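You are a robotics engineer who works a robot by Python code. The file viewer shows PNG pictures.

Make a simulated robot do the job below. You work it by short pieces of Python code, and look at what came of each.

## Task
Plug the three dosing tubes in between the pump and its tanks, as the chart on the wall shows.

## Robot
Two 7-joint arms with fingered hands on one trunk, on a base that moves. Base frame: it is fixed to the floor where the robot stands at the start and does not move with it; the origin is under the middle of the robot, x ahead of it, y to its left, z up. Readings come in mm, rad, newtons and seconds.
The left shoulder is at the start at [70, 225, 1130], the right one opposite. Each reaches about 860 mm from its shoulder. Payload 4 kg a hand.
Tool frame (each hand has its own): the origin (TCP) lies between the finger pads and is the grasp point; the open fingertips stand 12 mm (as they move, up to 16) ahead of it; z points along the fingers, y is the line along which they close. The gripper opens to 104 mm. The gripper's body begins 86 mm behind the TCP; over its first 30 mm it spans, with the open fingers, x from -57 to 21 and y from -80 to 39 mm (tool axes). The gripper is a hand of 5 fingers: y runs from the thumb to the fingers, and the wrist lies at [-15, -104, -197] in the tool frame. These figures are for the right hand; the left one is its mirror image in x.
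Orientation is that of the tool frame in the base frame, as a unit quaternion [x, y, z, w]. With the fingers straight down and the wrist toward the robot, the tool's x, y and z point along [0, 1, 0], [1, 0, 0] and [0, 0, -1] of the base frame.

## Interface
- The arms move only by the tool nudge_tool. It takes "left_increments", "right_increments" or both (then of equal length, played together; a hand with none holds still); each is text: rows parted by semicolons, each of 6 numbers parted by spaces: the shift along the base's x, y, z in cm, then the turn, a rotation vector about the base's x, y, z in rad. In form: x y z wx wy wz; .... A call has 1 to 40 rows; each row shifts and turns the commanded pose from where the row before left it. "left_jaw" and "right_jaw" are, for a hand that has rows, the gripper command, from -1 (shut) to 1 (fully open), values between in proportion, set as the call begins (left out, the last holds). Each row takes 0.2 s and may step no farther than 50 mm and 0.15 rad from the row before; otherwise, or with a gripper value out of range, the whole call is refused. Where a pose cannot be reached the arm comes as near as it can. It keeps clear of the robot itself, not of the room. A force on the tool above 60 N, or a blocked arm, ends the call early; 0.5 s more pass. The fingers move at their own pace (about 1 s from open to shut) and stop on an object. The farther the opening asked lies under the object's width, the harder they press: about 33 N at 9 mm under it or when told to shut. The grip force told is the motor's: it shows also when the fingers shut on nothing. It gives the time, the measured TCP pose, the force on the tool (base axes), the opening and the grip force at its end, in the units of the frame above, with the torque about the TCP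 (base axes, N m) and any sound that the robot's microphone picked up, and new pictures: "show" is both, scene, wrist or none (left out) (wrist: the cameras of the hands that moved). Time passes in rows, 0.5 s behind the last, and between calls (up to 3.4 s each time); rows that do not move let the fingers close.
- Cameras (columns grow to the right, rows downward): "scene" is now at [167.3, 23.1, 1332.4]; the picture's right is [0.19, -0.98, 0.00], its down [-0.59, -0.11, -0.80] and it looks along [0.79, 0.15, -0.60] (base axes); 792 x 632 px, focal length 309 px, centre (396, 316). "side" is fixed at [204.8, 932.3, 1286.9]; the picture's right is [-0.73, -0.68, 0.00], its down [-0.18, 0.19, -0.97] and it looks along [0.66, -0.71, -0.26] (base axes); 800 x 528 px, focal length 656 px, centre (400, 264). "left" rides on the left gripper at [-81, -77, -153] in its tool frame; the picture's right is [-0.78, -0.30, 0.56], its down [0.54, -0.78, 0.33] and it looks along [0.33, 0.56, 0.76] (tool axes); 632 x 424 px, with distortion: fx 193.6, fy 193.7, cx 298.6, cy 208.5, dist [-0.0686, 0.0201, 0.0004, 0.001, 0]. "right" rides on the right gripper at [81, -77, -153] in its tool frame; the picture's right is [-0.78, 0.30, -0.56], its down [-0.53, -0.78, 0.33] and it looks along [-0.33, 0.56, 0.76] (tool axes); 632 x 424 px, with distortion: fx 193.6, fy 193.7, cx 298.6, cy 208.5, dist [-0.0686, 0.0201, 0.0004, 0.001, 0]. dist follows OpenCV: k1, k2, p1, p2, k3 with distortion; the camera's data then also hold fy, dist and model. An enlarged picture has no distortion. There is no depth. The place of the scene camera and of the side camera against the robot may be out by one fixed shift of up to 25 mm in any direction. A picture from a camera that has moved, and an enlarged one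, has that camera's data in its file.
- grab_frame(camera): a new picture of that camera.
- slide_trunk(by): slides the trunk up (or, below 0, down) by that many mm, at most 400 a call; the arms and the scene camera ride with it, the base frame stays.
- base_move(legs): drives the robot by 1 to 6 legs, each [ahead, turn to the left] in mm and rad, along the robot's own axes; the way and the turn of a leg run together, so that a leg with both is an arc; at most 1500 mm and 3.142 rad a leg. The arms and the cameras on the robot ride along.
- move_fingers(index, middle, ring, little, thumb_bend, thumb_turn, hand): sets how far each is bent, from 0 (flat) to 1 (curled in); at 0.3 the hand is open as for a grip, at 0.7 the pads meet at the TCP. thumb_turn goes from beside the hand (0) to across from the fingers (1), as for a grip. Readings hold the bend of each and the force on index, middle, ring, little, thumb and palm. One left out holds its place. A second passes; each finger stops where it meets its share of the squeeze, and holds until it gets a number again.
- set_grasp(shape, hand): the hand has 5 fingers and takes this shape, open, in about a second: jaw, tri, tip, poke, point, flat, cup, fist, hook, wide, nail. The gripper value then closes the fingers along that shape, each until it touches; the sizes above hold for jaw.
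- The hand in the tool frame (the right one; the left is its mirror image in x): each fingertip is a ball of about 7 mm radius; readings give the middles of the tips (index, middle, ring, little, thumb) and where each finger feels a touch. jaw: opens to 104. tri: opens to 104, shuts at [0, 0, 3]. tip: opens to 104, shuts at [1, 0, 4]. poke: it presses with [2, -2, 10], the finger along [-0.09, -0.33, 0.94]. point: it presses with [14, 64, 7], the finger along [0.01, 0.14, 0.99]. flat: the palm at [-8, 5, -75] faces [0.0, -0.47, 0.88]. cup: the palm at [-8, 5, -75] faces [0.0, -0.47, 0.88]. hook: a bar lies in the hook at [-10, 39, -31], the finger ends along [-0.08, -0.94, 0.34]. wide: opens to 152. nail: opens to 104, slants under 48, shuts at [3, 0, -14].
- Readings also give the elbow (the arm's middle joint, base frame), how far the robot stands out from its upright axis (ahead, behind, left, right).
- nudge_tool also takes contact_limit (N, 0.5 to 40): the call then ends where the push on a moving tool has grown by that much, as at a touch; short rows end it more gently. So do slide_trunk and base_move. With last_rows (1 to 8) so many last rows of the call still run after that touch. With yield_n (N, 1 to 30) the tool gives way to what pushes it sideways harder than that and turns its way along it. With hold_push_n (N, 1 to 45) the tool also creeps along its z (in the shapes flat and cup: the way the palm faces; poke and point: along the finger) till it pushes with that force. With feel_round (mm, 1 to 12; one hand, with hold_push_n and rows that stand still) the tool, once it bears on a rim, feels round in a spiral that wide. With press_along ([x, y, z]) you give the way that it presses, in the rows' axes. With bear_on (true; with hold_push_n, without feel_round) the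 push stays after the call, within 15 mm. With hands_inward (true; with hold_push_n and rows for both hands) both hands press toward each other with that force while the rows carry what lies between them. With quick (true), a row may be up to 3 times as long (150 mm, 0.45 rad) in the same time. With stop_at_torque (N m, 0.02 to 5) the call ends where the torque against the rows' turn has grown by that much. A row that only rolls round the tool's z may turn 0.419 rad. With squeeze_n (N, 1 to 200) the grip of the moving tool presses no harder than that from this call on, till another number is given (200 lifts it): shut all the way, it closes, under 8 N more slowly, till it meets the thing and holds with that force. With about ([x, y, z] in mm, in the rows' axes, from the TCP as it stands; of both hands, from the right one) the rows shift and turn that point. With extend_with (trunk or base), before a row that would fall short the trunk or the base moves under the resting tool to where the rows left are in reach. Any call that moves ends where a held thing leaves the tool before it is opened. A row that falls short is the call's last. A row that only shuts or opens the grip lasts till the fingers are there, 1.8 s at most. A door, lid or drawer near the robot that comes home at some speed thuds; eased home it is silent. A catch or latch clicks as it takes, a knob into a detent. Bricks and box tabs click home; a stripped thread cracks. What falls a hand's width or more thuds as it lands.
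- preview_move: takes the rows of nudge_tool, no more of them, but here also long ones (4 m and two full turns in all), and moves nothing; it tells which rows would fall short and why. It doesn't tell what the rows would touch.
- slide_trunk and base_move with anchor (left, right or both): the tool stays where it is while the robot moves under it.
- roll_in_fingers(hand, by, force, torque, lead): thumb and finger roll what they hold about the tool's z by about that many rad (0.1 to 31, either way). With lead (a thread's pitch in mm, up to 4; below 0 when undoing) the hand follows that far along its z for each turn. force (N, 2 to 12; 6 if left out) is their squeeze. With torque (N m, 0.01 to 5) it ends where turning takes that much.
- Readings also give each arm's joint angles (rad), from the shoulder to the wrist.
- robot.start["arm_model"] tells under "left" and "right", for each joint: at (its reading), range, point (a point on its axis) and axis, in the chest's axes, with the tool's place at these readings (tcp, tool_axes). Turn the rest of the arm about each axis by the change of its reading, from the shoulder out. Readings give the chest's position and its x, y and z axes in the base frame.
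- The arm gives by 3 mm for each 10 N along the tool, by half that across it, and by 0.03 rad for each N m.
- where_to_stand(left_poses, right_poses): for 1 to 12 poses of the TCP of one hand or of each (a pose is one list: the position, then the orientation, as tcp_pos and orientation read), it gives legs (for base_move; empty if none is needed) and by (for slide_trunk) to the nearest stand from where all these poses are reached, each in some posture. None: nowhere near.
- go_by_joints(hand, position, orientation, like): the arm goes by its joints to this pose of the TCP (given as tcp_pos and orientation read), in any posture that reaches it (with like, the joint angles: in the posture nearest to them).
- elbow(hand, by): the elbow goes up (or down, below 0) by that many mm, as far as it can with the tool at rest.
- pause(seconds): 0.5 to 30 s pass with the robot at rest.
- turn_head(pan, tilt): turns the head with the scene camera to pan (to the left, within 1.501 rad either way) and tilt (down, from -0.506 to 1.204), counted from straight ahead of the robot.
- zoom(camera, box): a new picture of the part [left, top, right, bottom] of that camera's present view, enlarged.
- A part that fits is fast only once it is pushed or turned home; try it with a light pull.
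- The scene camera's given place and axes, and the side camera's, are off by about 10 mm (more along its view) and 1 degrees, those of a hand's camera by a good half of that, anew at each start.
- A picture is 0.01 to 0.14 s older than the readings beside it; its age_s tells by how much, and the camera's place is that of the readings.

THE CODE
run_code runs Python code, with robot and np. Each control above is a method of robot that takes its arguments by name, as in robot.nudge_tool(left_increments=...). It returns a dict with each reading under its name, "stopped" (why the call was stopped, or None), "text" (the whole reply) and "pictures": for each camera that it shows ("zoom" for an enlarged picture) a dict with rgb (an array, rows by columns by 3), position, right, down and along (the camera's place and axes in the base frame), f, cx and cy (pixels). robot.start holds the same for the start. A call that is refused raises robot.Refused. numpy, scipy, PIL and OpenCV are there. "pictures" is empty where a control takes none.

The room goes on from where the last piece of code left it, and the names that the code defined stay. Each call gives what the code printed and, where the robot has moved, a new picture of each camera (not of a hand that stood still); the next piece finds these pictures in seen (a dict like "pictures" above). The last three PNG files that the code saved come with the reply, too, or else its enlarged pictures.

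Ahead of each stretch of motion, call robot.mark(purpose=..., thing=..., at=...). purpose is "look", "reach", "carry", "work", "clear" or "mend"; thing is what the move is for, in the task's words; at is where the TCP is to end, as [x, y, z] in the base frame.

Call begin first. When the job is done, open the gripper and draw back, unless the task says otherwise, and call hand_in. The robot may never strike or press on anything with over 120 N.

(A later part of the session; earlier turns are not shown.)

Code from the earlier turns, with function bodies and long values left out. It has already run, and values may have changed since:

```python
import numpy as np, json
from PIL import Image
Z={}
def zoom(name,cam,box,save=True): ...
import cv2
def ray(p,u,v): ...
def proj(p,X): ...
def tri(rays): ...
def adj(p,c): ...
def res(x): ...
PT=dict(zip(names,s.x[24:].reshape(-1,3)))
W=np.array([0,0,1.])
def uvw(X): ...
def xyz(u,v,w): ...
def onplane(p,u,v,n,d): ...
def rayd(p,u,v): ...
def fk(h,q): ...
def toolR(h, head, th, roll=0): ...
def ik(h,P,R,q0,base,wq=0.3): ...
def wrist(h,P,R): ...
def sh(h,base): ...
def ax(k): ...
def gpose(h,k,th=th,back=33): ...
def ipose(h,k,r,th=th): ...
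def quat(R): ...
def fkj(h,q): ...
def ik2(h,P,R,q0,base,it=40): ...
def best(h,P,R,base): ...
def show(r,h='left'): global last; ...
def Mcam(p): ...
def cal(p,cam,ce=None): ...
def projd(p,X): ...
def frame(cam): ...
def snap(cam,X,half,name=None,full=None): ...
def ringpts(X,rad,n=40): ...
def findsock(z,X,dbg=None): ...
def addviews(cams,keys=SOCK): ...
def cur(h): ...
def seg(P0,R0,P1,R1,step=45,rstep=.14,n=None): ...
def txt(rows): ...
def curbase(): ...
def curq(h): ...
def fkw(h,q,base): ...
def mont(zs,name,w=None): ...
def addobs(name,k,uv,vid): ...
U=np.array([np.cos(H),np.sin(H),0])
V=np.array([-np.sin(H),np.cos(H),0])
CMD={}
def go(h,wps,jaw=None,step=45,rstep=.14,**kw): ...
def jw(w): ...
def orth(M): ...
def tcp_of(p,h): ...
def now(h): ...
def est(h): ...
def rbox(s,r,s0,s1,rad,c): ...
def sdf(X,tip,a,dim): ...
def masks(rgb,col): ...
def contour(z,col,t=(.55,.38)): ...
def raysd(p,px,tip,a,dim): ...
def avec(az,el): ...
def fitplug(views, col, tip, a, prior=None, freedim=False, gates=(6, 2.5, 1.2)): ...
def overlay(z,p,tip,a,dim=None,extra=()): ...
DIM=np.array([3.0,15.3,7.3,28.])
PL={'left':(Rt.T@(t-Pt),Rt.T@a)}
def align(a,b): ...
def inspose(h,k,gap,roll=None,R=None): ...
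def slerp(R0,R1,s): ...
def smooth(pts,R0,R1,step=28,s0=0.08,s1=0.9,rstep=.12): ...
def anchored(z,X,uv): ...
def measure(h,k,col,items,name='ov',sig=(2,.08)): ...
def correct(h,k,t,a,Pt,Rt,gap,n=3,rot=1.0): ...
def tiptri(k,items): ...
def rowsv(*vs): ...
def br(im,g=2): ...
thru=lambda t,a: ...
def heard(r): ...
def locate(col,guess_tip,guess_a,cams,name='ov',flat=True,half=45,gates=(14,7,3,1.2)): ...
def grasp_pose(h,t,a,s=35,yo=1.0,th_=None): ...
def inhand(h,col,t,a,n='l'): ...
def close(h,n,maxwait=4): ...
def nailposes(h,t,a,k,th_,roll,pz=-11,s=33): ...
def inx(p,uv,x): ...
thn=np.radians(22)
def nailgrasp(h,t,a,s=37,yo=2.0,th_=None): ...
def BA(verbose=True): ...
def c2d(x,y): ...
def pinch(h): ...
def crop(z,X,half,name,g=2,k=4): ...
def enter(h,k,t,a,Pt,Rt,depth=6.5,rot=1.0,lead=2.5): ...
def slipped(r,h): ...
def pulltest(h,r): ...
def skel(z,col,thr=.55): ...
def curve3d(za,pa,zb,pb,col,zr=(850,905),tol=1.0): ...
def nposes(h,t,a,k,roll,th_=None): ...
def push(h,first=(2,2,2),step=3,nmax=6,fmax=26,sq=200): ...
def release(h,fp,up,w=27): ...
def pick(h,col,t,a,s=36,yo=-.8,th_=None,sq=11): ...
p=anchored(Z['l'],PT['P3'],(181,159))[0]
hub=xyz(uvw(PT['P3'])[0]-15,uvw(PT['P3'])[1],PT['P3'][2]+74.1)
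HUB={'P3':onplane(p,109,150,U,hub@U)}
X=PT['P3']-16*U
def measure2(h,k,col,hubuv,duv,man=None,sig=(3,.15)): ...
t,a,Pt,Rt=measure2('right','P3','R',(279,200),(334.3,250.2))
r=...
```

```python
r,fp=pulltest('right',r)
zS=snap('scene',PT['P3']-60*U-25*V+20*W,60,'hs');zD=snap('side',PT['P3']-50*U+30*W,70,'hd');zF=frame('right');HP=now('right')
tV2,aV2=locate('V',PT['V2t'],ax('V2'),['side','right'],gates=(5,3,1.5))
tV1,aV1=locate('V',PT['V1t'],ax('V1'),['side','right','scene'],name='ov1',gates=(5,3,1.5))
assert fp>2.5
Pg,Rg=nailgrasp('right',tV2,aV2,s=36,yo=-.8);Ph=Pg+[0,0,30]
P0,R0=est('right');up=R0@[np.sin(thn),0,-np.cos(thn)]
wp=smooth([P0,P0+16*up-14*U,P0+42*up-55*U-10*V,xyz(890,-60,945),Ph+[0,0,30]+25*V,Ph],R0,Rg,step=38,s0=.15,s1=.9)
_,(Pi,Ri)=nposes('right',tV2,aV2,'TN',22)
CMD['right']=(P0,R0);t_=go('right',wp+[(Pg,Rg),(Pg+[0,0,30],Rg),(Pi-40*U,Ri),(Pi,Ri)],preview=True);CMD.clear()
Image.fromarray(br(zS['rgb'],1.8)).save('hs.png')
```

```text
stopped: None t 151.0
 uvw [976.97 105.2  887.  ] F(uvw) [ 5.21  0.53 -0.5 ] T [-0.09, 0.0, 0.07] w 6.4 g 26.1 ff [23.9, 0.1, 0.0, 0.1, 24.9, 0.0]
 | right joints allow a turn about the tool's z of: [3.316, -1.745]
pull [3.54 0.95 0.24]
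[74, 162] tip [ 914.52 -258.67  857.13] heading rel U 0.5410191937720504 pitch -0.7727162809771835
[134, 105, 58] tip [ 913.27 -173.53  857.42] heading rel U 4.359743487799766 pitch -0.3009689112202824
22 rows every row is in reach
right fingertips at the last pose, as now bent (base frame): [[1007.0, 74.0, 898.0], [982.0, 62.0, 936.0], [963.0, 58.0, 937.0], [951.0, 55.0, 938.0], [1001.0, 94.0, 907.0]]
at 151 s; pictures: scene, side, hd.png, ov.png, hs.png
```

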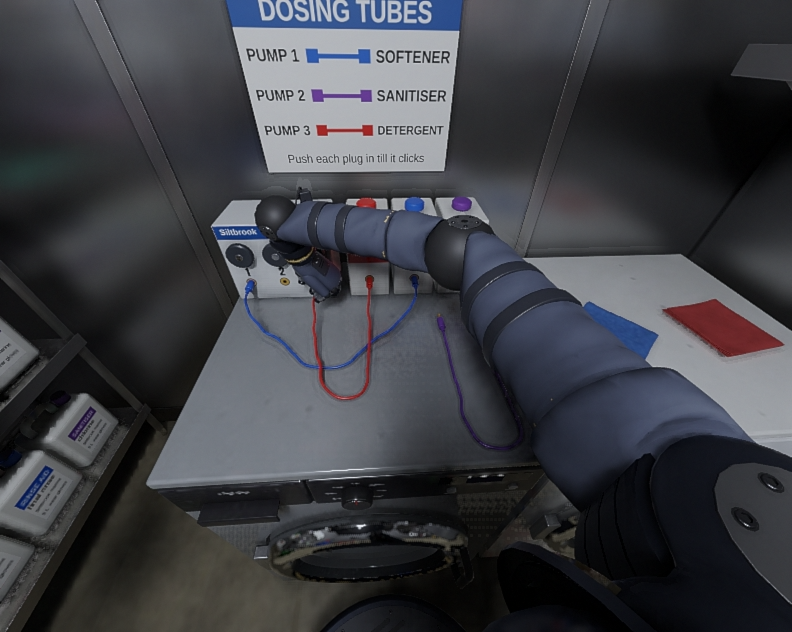

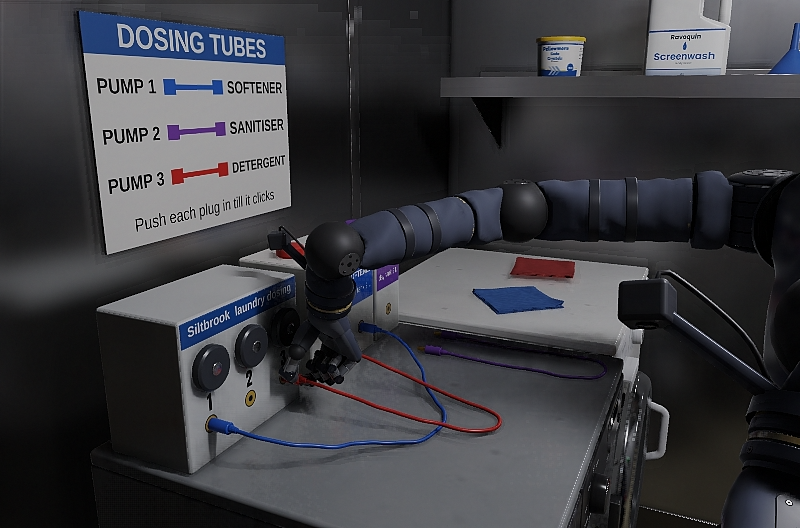

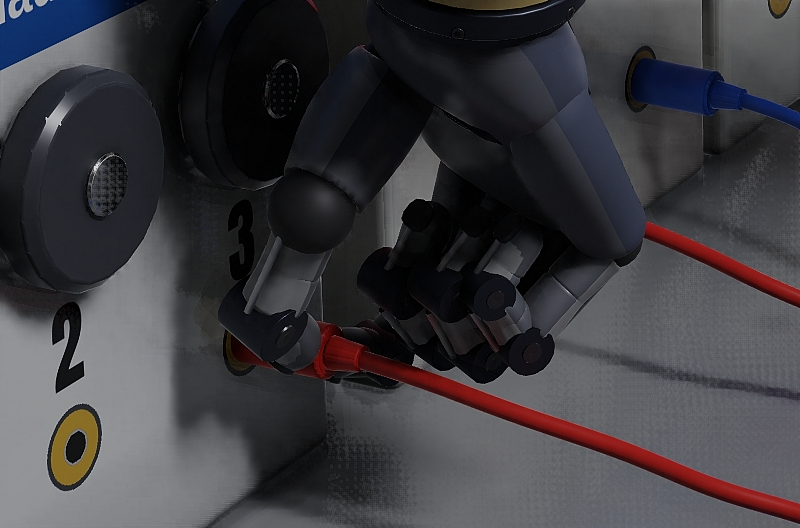

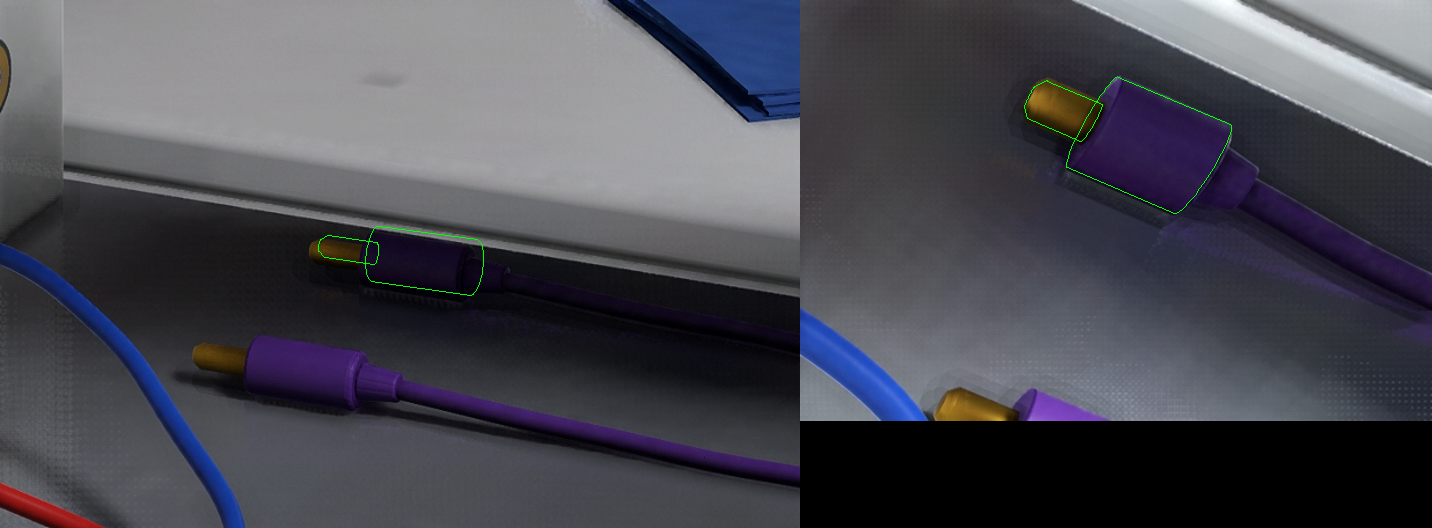

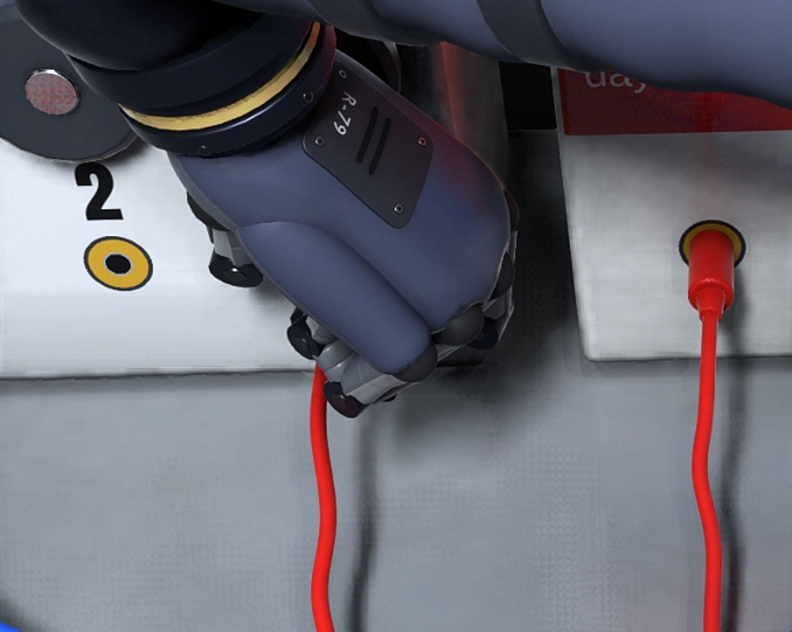

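```python
ps=cal(zS,'scene');Pt,Rt=HP
for n,uv,x in[('idxMCP edge',(520,212),6),('idx prox edge',(515,300),4),('midMCP edge',(516,272),-9),('ringMCP',(462,322),-25),('litMCP',(420,362),-38),('midPIP edge',(498,338),-9),('back',(505,185),0),('back2',(450,125),0)]:
    q=inx(ps,uv,x);print(n,q,'rel socket',uvw(Pt+Rt@q-PT['P3']))
tV2,aV2=PT['V2t'].copy(),ax('V2');print(uvw(tV2))
Pg,Rg=nailgrasp('right',tV2,aV2,s=36,yo=-.8);Ph=Pg+[0,0,30]
robot.mark(purpose='clear',thing='red dosing tube plug at pump 3',at=(P0+42*up-55*U).tolist())
r=release('right',fp,up)
assert r['right_grip_width']>21
P0,R0=est('right');CMD['right']=(P0,R0)
wp=smooth([P0,P0+16*up-14*U,P0+42*up-55*U-10*V,xyz(890,-60,945),Ph+[0,0,30]+25*V,Ph],R0,Rg,step=38,s0=.15,s1=.9)
robot.mark(purpose='reach',thing='purple dosing tube plug',at=Pg.tolist());r=go('right',wp+[(Ph,Rg)]);CMD.clear();print(r['right_joint angles'])
addviews(['right'],['TN']);snap('side',PT['P3']-20*U,40,'d')
tV2,aV2=locate('V',tV2,aV2,['right'],gates=(5,3,2,1.2))
```

```text
idxMCP edge [  6.    34.65 -91.35] rel socket [-49.1  -65.02  49.88]
idx prox edge [  4.    46.87 -48.89] rel socket [-36.47 -58.22   8.04]
midMCP edge [ -9.    39.88 -82.86] rel socket [-60.34 -63.09  35.94]
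ringMCP [-25.   30.5 -70.9] rel socket [-70.46 -46.54  25.42]
litMCP [-38.    23.3  -62.03] rel socket [-79.01 -33.81  17.39]
midPIP edge [ -9.    45.81 -44.72] rel socket [-47.05 -52.86   1.18]
back [   0.     25.88 -109.29] rel socket [-60.61 -63.25  67.18]
back2 [   0.      4.36 -125.69] rel socket [-65.27 -50.78  90.73]
[ 915.58 -253.37  857.49]
stopped: None t 152.1
 uvw [976.01 103.51 890.1 ] F(uvw) [0.03 0.1  0.1 ] T [0.0, 0.0, -0.03] w 28.8 g 0.1 ff [0.0, 0.0, 0.0, 0.0, 0.1, 0.0]
 | right joints allow a turn about the tool's z of: [3.316, -1.745]
stopped: None t 155.5
 uvw [ 884.18 -253.74  870.5 ] F(uvw) [ 1.2   0.14 -0.2 ] T [-0.03, 0.03, 0.02] w 27.2 g 0.2 ff [0.0, 0.1, 0.0, 0.0, 0.1, 0.0]
 | right joints allow a turn about the tool's z of: [3.665, -1.047]
 err [ 1.26  1.38 -1.96] [-0.18 -0.04  0.16] tips [1.8, 21.1, -14.1] [1.7, -21.3, -15.4]
[1.681, 1.271, -1.977, 1.962, -2.215, 1.773, -0.262]
right TN [-1.6 -0.5] a1.04
[97] tip [ 915.18 -253.38  857.6 ] heading rel U 2.6667511696401682 pitch 0.34591711986870854
at 156 s; pictures: scene, right, side, d.png, ov.png
```

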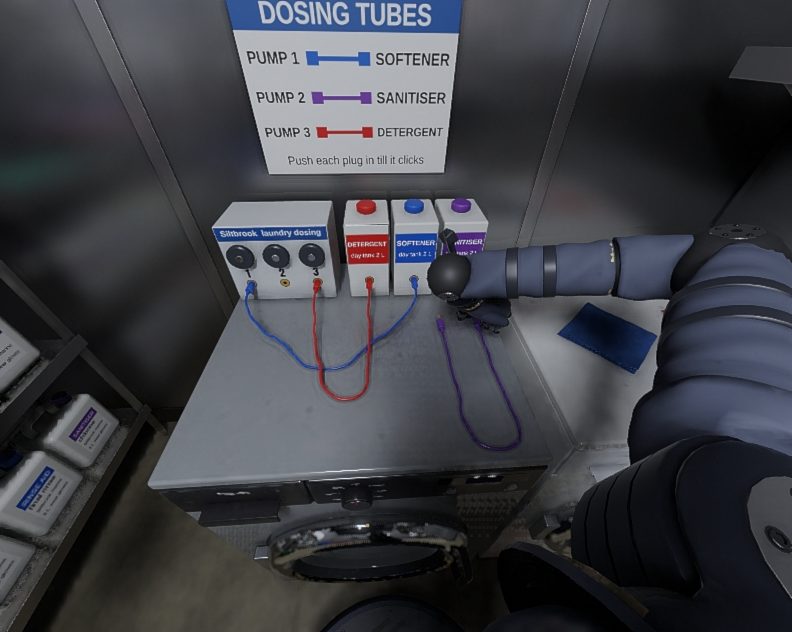

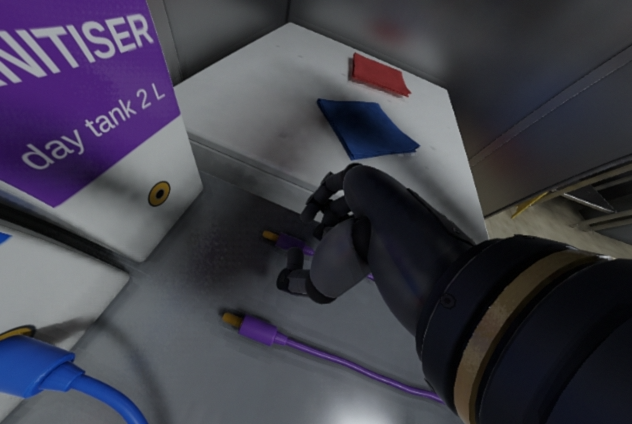

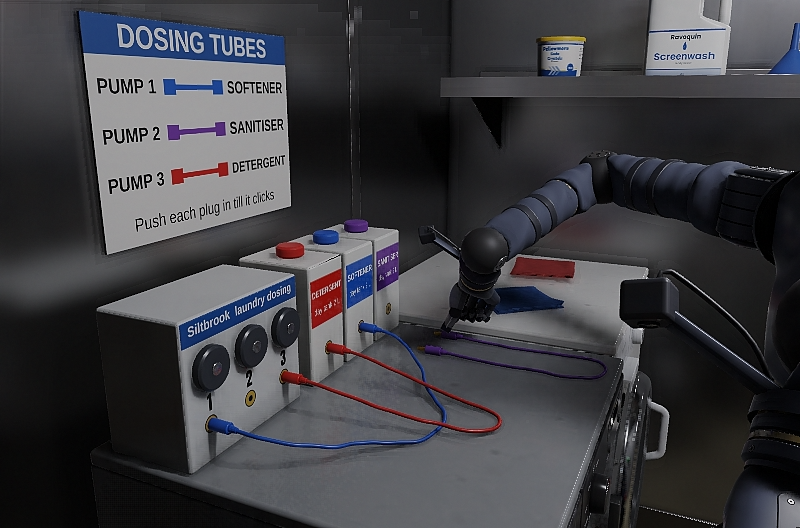

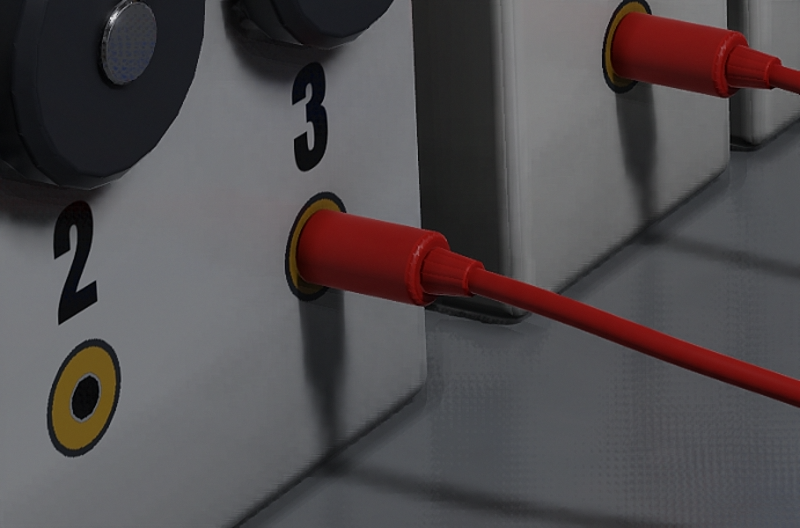

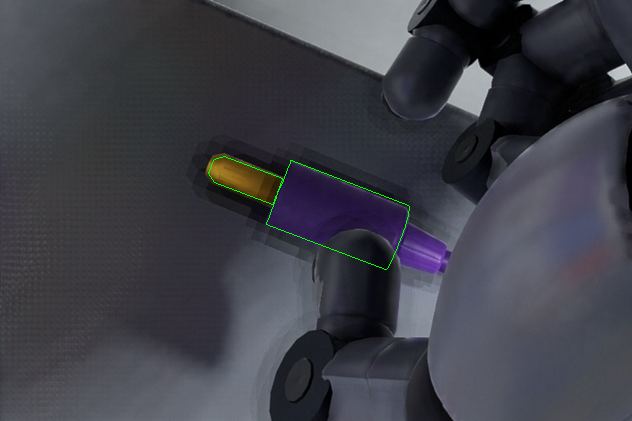

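```python
r,ok=pick('right','V',tV2,aV2,s=35.5)
```

```text
stopped: stopped in row 10 (right hand): the force on the tool changed by as much as was asked; the commanded pose now lies on the row's line, as far along as the tool got t 158.3
 uvw [ 882.81 -255.08  844.6 ] F(uvw) [ 1.06 -1.29  1.2 ] T [0.06, 0.02, 0.01] w 27.2 g 0.1 ff [0.0, 0.0, 0.0, 0.0, 1.5, 0.0]
 | right joints allow a turn about the tool's z of: [3.665, -0.873]
 | stopped in row 10 (right hand): the force on the tool changed by as much as was asked; the commanded pose now lies on the row's line, as far along as the tool got
 err [-0.25  0.6   4.14] [-0.04 -0.03 -0.34] tips [1.8, 21.1, -14.1] [1.7, -21.3, -15.4]
[None, None, None, None, [-2.1, -24.2, -6.8]]
balls z 858.0694529559314
stopped: None t 160.6
 uvw [ 881.62 -256.49  843.1 ] F(uvw) [-0.69 -0.2  -0.4 ] T [0.01, 0.03, 0.02] w 11.3 g 5.3 ff [3.6, 0.0, 0.1, 0.1, 3.6, 0.0]
 | right joints allow a turn about the tool's z of: [3.665, -0.873]
[3.9, 11.4, -13.8] [2.8, -14.0, -16.0] [[3.3, 5.9, -14.6], None, None, None, [2.4, -8.0, -15.5]]
in hand (array([36.57, -1.18, -0.34]), array([0.93, 0.01, 0.37])) [129]
at 161 s; pictures: scene, right, side, l_open.png, l0.png, d.png
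```

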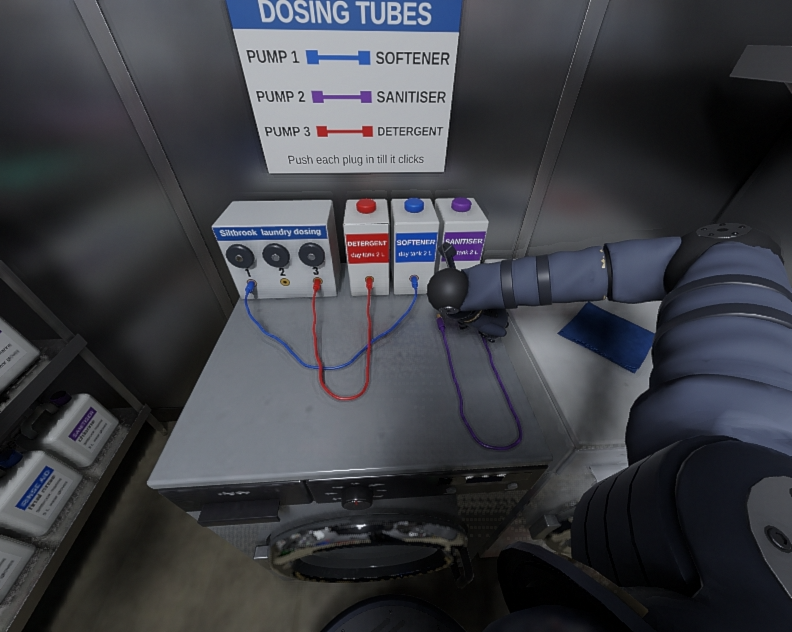

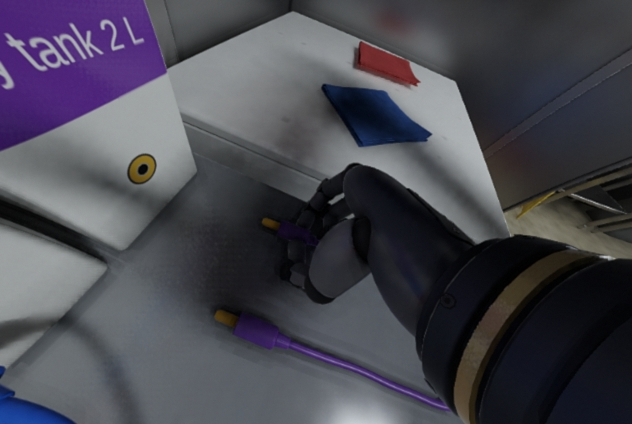

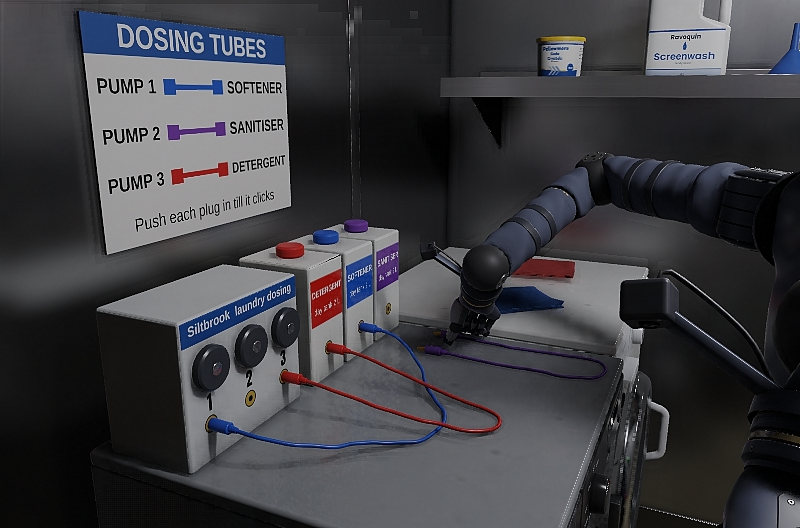

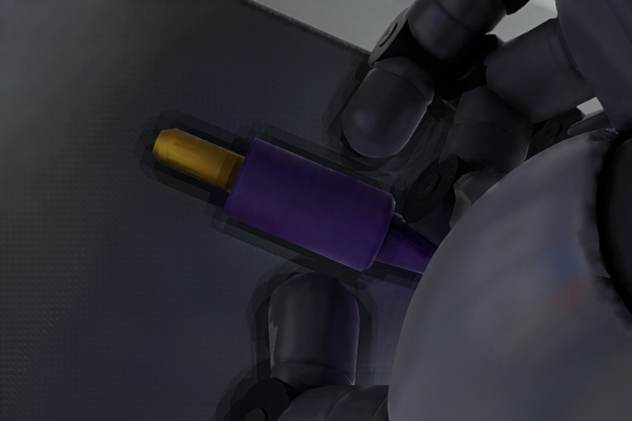

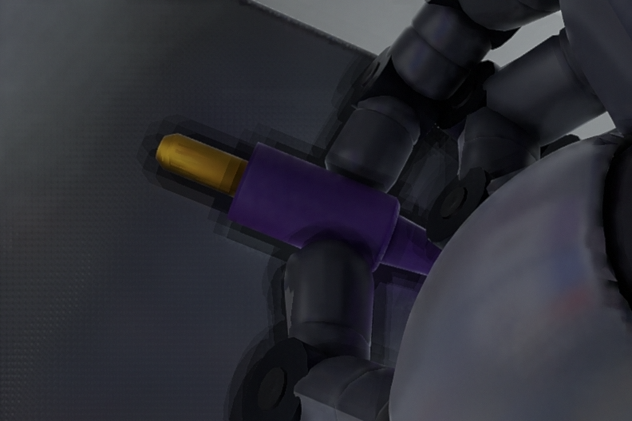

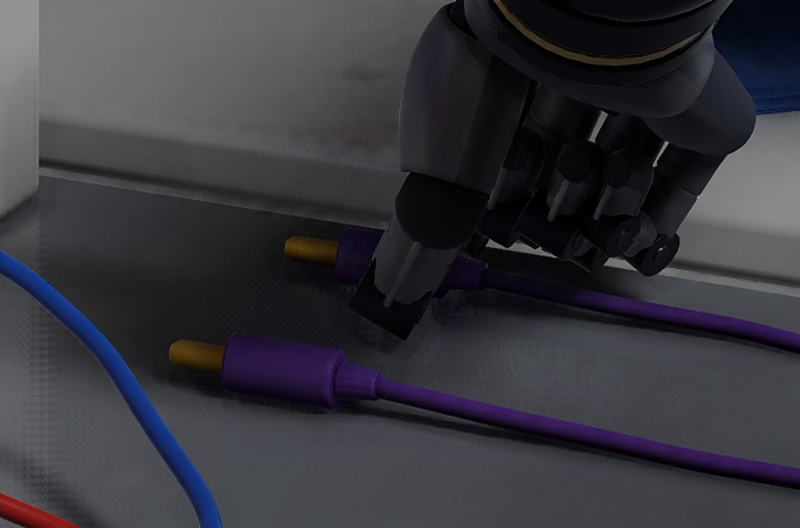

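```python
P0,R0=est('right');P1_,R1_=inspose('right','TN',14,roll=20);print(uvw(P0),uvw(P1_))
wp=smooth([P0,P0+xyz(4,0,20),P1_+xyz(-24,-5,-3),P1_],R0,R1_,step=15,s0=.2,s1=.95,rstep=.1)
CMD['right']=(P0,R0)
t_=go('right',wp+[(P1_+40*U,R1_)],preview=True)
if 'short' not in t_:
    robot.mark(purpose='carry',thing='purple dosing tube plug to the sanitiser tank',at=P1_.tolist())
    r=go('right',wp+[(P1_,R1_)]);print(r.get('right_touch'),r['right_joint angles'])
CMD.clear()
X=PT['TN']-22*U
snap('right',X,36,'l');snap('side',X,36,'d');mont([br(Z['l']['rgb'],2),br(Z['d']['rgb'],2)],'m');print(proj(cal(Z['d'],'side'),PT['TN']),proj(cal(Z['l'],'right'),PT['TN']))
```

```text
[ 881.88 -256.18  843.26] [ 949.58 -226.91  886.62]
10 rows every row is in reach
right fingertips at the last pose, as now bent (base frame): [[1015.0, 73.0, 897.0], [989.0, 65.0, 935.0], [971.0, 62.0, 935.0], [959.0, 59.0, 937.0], [1006.0, 95.0, 907.0]]
stopped: None t 163.0
 uvw [ 950.58 -224.38  888.4 ] F(uvw) [ 0.42 -0.66  0.  ] T [0.01, -0.01, 0.01] w 11.3 g 5.4 ff [3.7, 0.0, 0.0, 0.0, 3.5, 0.1]
 | right joints allow a turn about the tool's z of: [6.283, -2.094]
 err [1.01 2.53 1.78] [0.04 0.24 0.28] tips [3.9, 11.4, -13.8] [2.8, -14.0, -16.0]
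[[3.4, 5.7, -15.1], None, None, None, [3.1, -7.9, -15.1]] [1.733, 1.274, -1.899, 1.719, -1.991, 1.468, -0.415]
[325.04 251.17] [202.63 160.11]
at 163 s; pictures: scene, right, side, l.png, d.png, m.png
```

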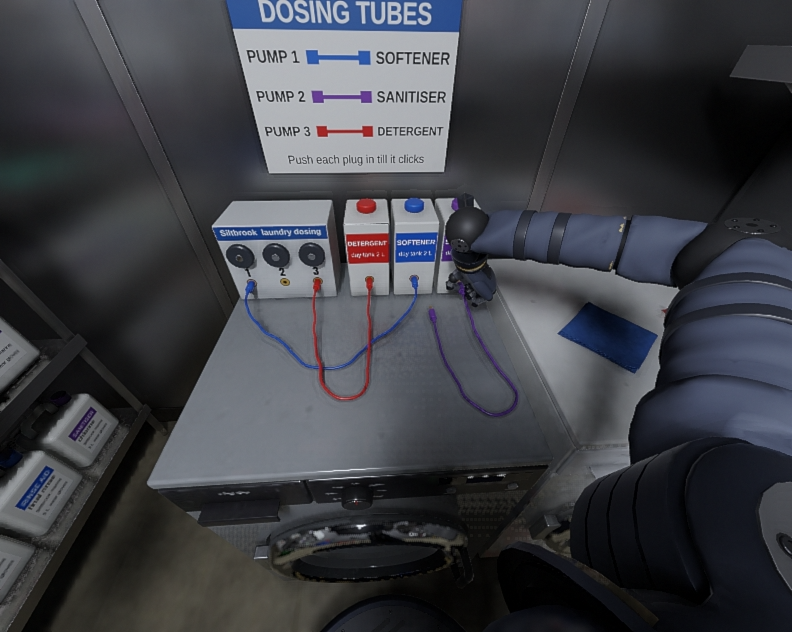

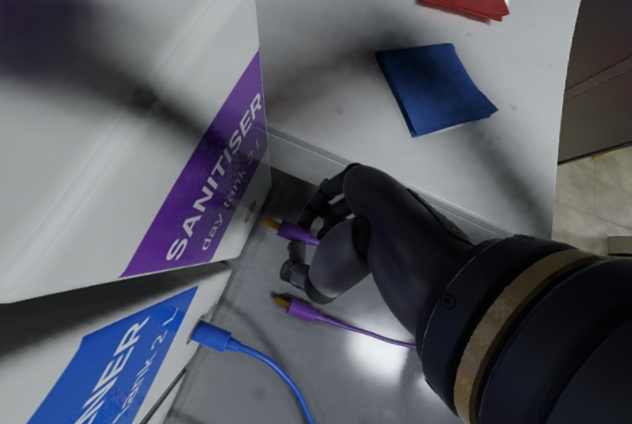

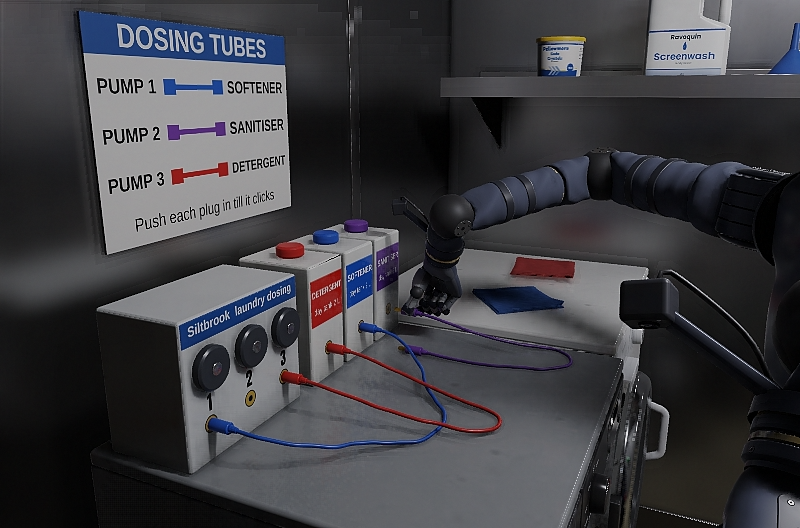

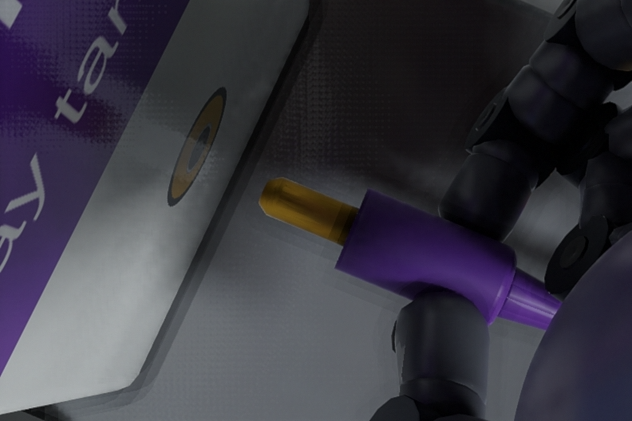

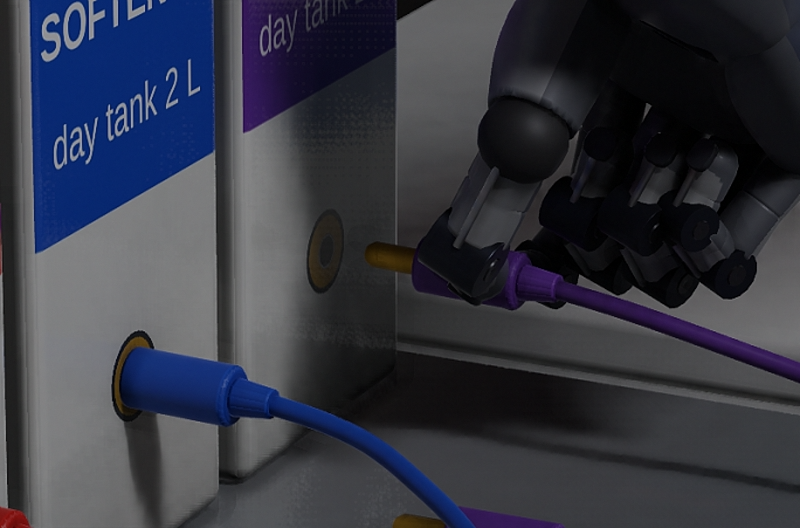

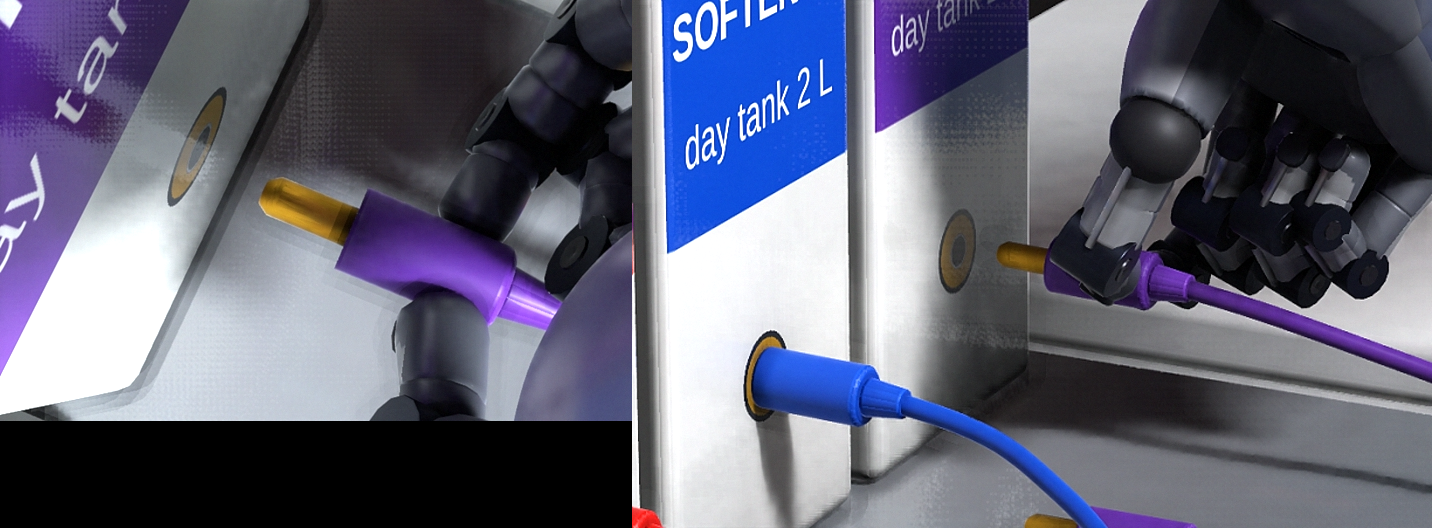

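```python
t,a,Pt,Rt=measure('right','TN','V',[('l',(197,147)),('d',(325,251))],sig=(3,.15))
print(uvw(t),a)
```

```text
l socket [197 147] shift [-1.73  1.64 -0.56]
d socket [325 251] shift [-0.02  0.01 -0.04]
pts [132, 91] tip-socket uvw [-14.03   2.67   2.03] yaw,pitch deg [-1.01  0.8 ] in tool [35.45 -3.3  -2.34] [0.94 0.03 0.35]
[ 983.32 -227.46  902.34] [0.96 0.29 0.01]
at 163 s; pictures: ov.png
```

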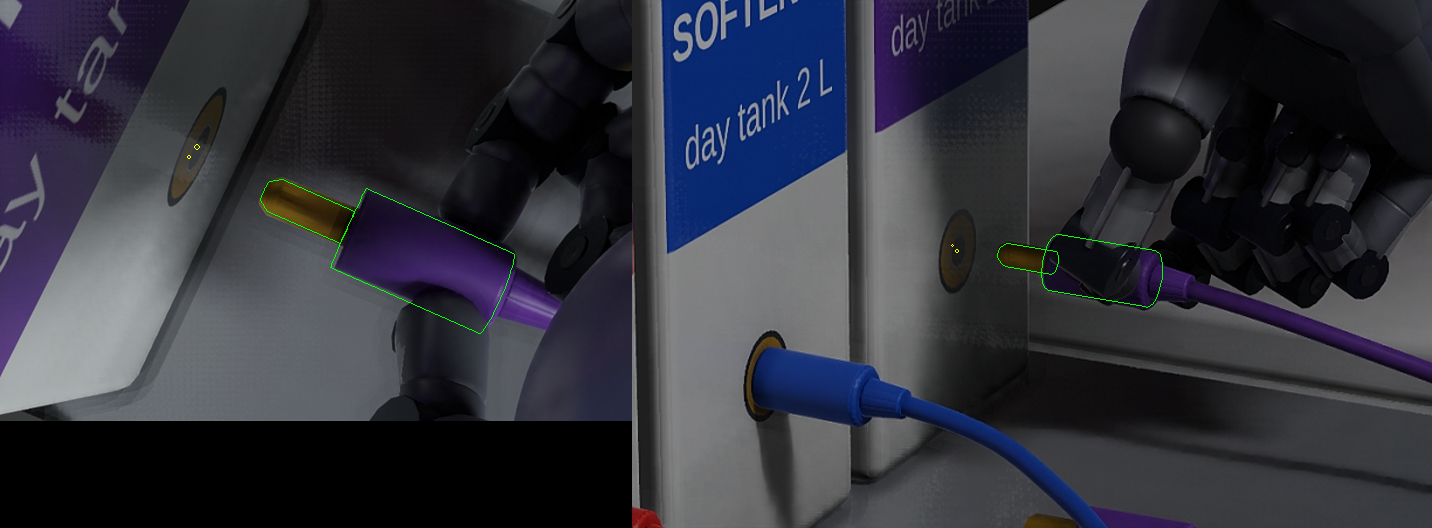

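```python
robot.mark(purpose='work',thing='purple dosing tube plug into the sanitiser tank',at=[float(x) for x in (Pt+(PT['TN']-t)+15*U)])
r=correct('right','TN',t,a,Pt,Rt,5.5,n=3)
X=PT['TN']-15*U
snap('right',X,36,'l');snap('side',X,36,'d')
print(findsock(Z['l'],PT['TN']),findsock(Z['d'],PT['TN']))
mont([br(Z['l']['rgb'],2),br(Z['d']['rgb'],2)],'m')
```

```text
stopped: None t 164.1
 uvw [ 959.42 -228.91  886.6 ] F(uvw) [ 0.09  0.29 -0.5 ] T [-0.03, 0.01, -0.01] w 11.3 g 4.5 ff [3.6, 0.0, 0.1, 0.0, 3.5, 0.0]
 | right joints allow a turn about the tool's z of: [4.014, -1.92]
None None
at 164 s; pictures: scene, right, side, l.png, d.png, m.png
```

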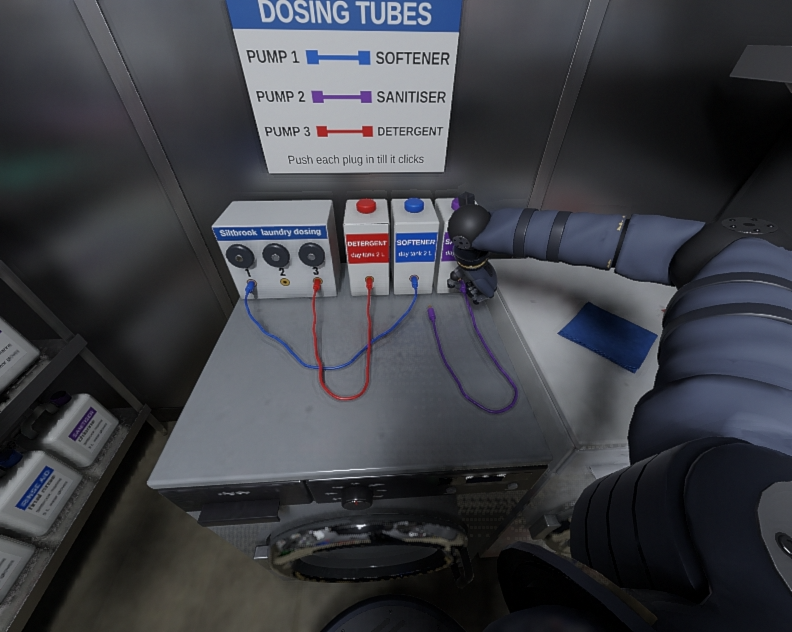

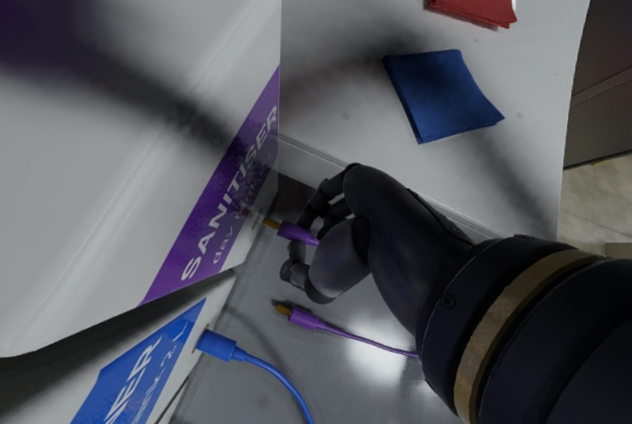

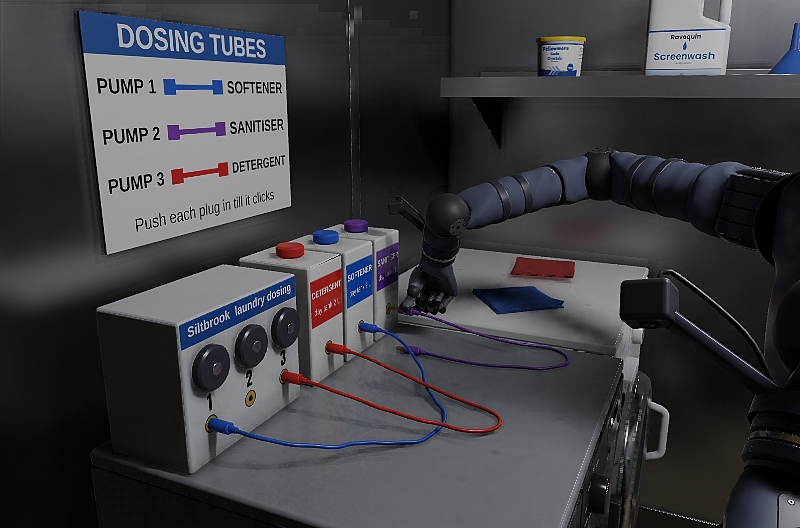

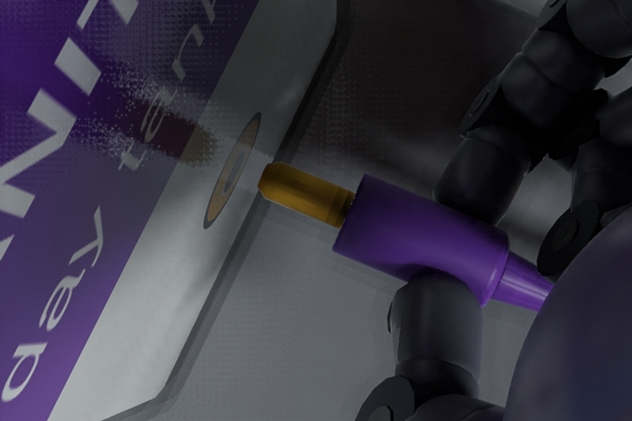

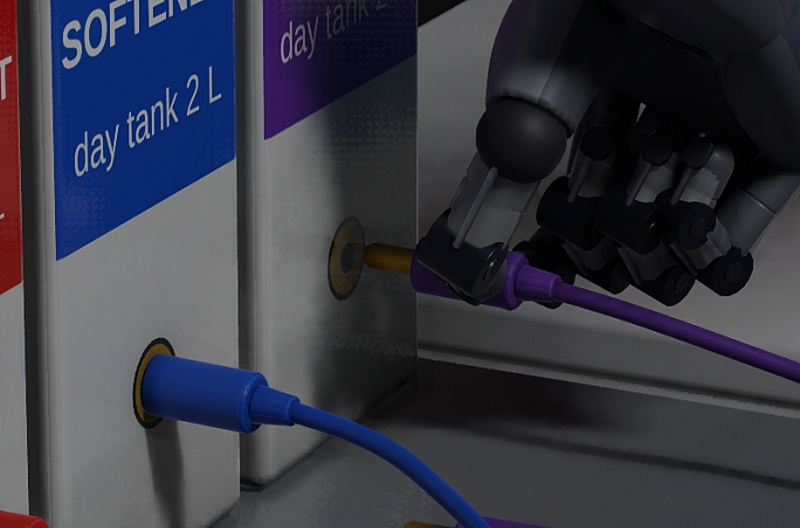

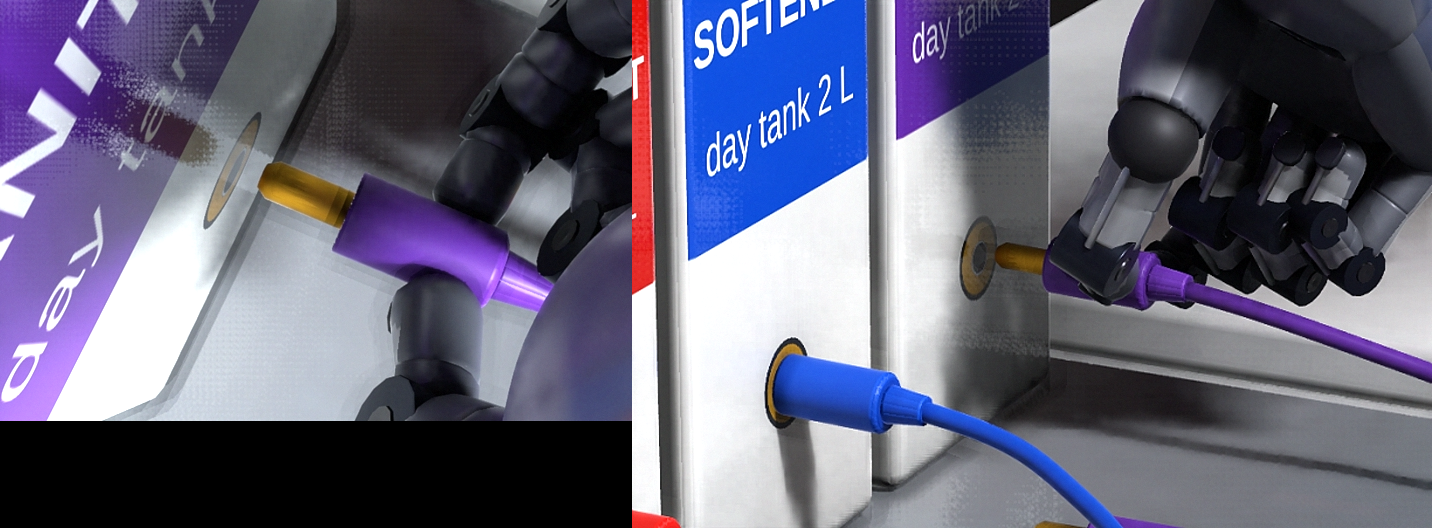

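```python
t,a,Pt,Rt=measure('right','TN','V',[('l',(233,171)),('d',(346.5,258))],sig=(3,.15))
```

```text
l socket [233 171] shift [-1.3   0.01 -0.2 ]
d socket [346.5 258. ] shift [ 0.08  0.05 -0.04]
pts [130, 91] tip-socket uvw [-5.29 -1.34  1.28] yaw,pitch deg [-0.14  0.75] in tool [36.36 -2.3  -3.94] [0.94 0.03 0.34]
at 164 s; pictures: ov.png
```

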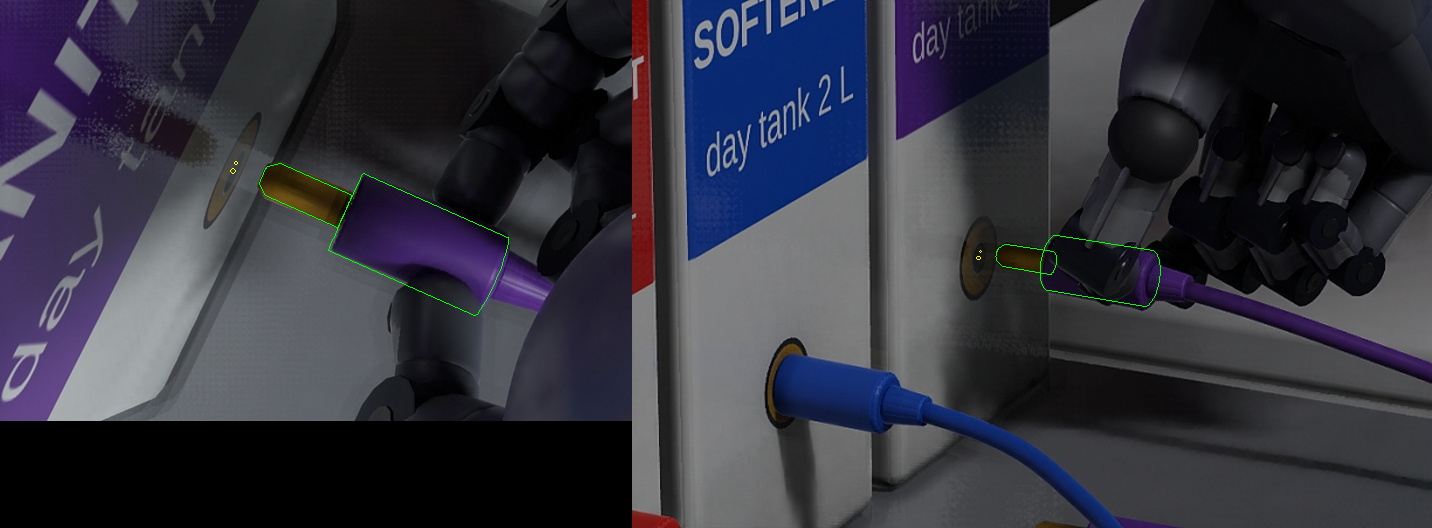

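```python
r=enter('right','TN',t,a,Pt,Rt,depth=7)
X=PT['TN']-15*U
snap('right',X,36,'l');snap('side',X,36,'d')
mont([br(Z['l']['rgb'],2),br(Z['d']['rgb'],2)],'m')
```

```text
stopped: None t 166.6
 uvw [ 969.44 -228.14  885.8 ] F(uvw) [-3.72 -0.8   0.5 ] T [0.01, -0.05, -0.04] w 9.3 g 11.2 ff [9.8, 0.1, 0.0, 0.0, 9.4, 0.0]
 | right joints allow a turn about the tool's z of: [4.014, -1.92]
[[2.8, 5.9, -13.5], None, None, None, [1.6, -8.1, -15.0]] mean F [-3.1  -0.45 -0.31]
at 167 s; pictures: scene, right, side, l.png, d.png, m.png
```

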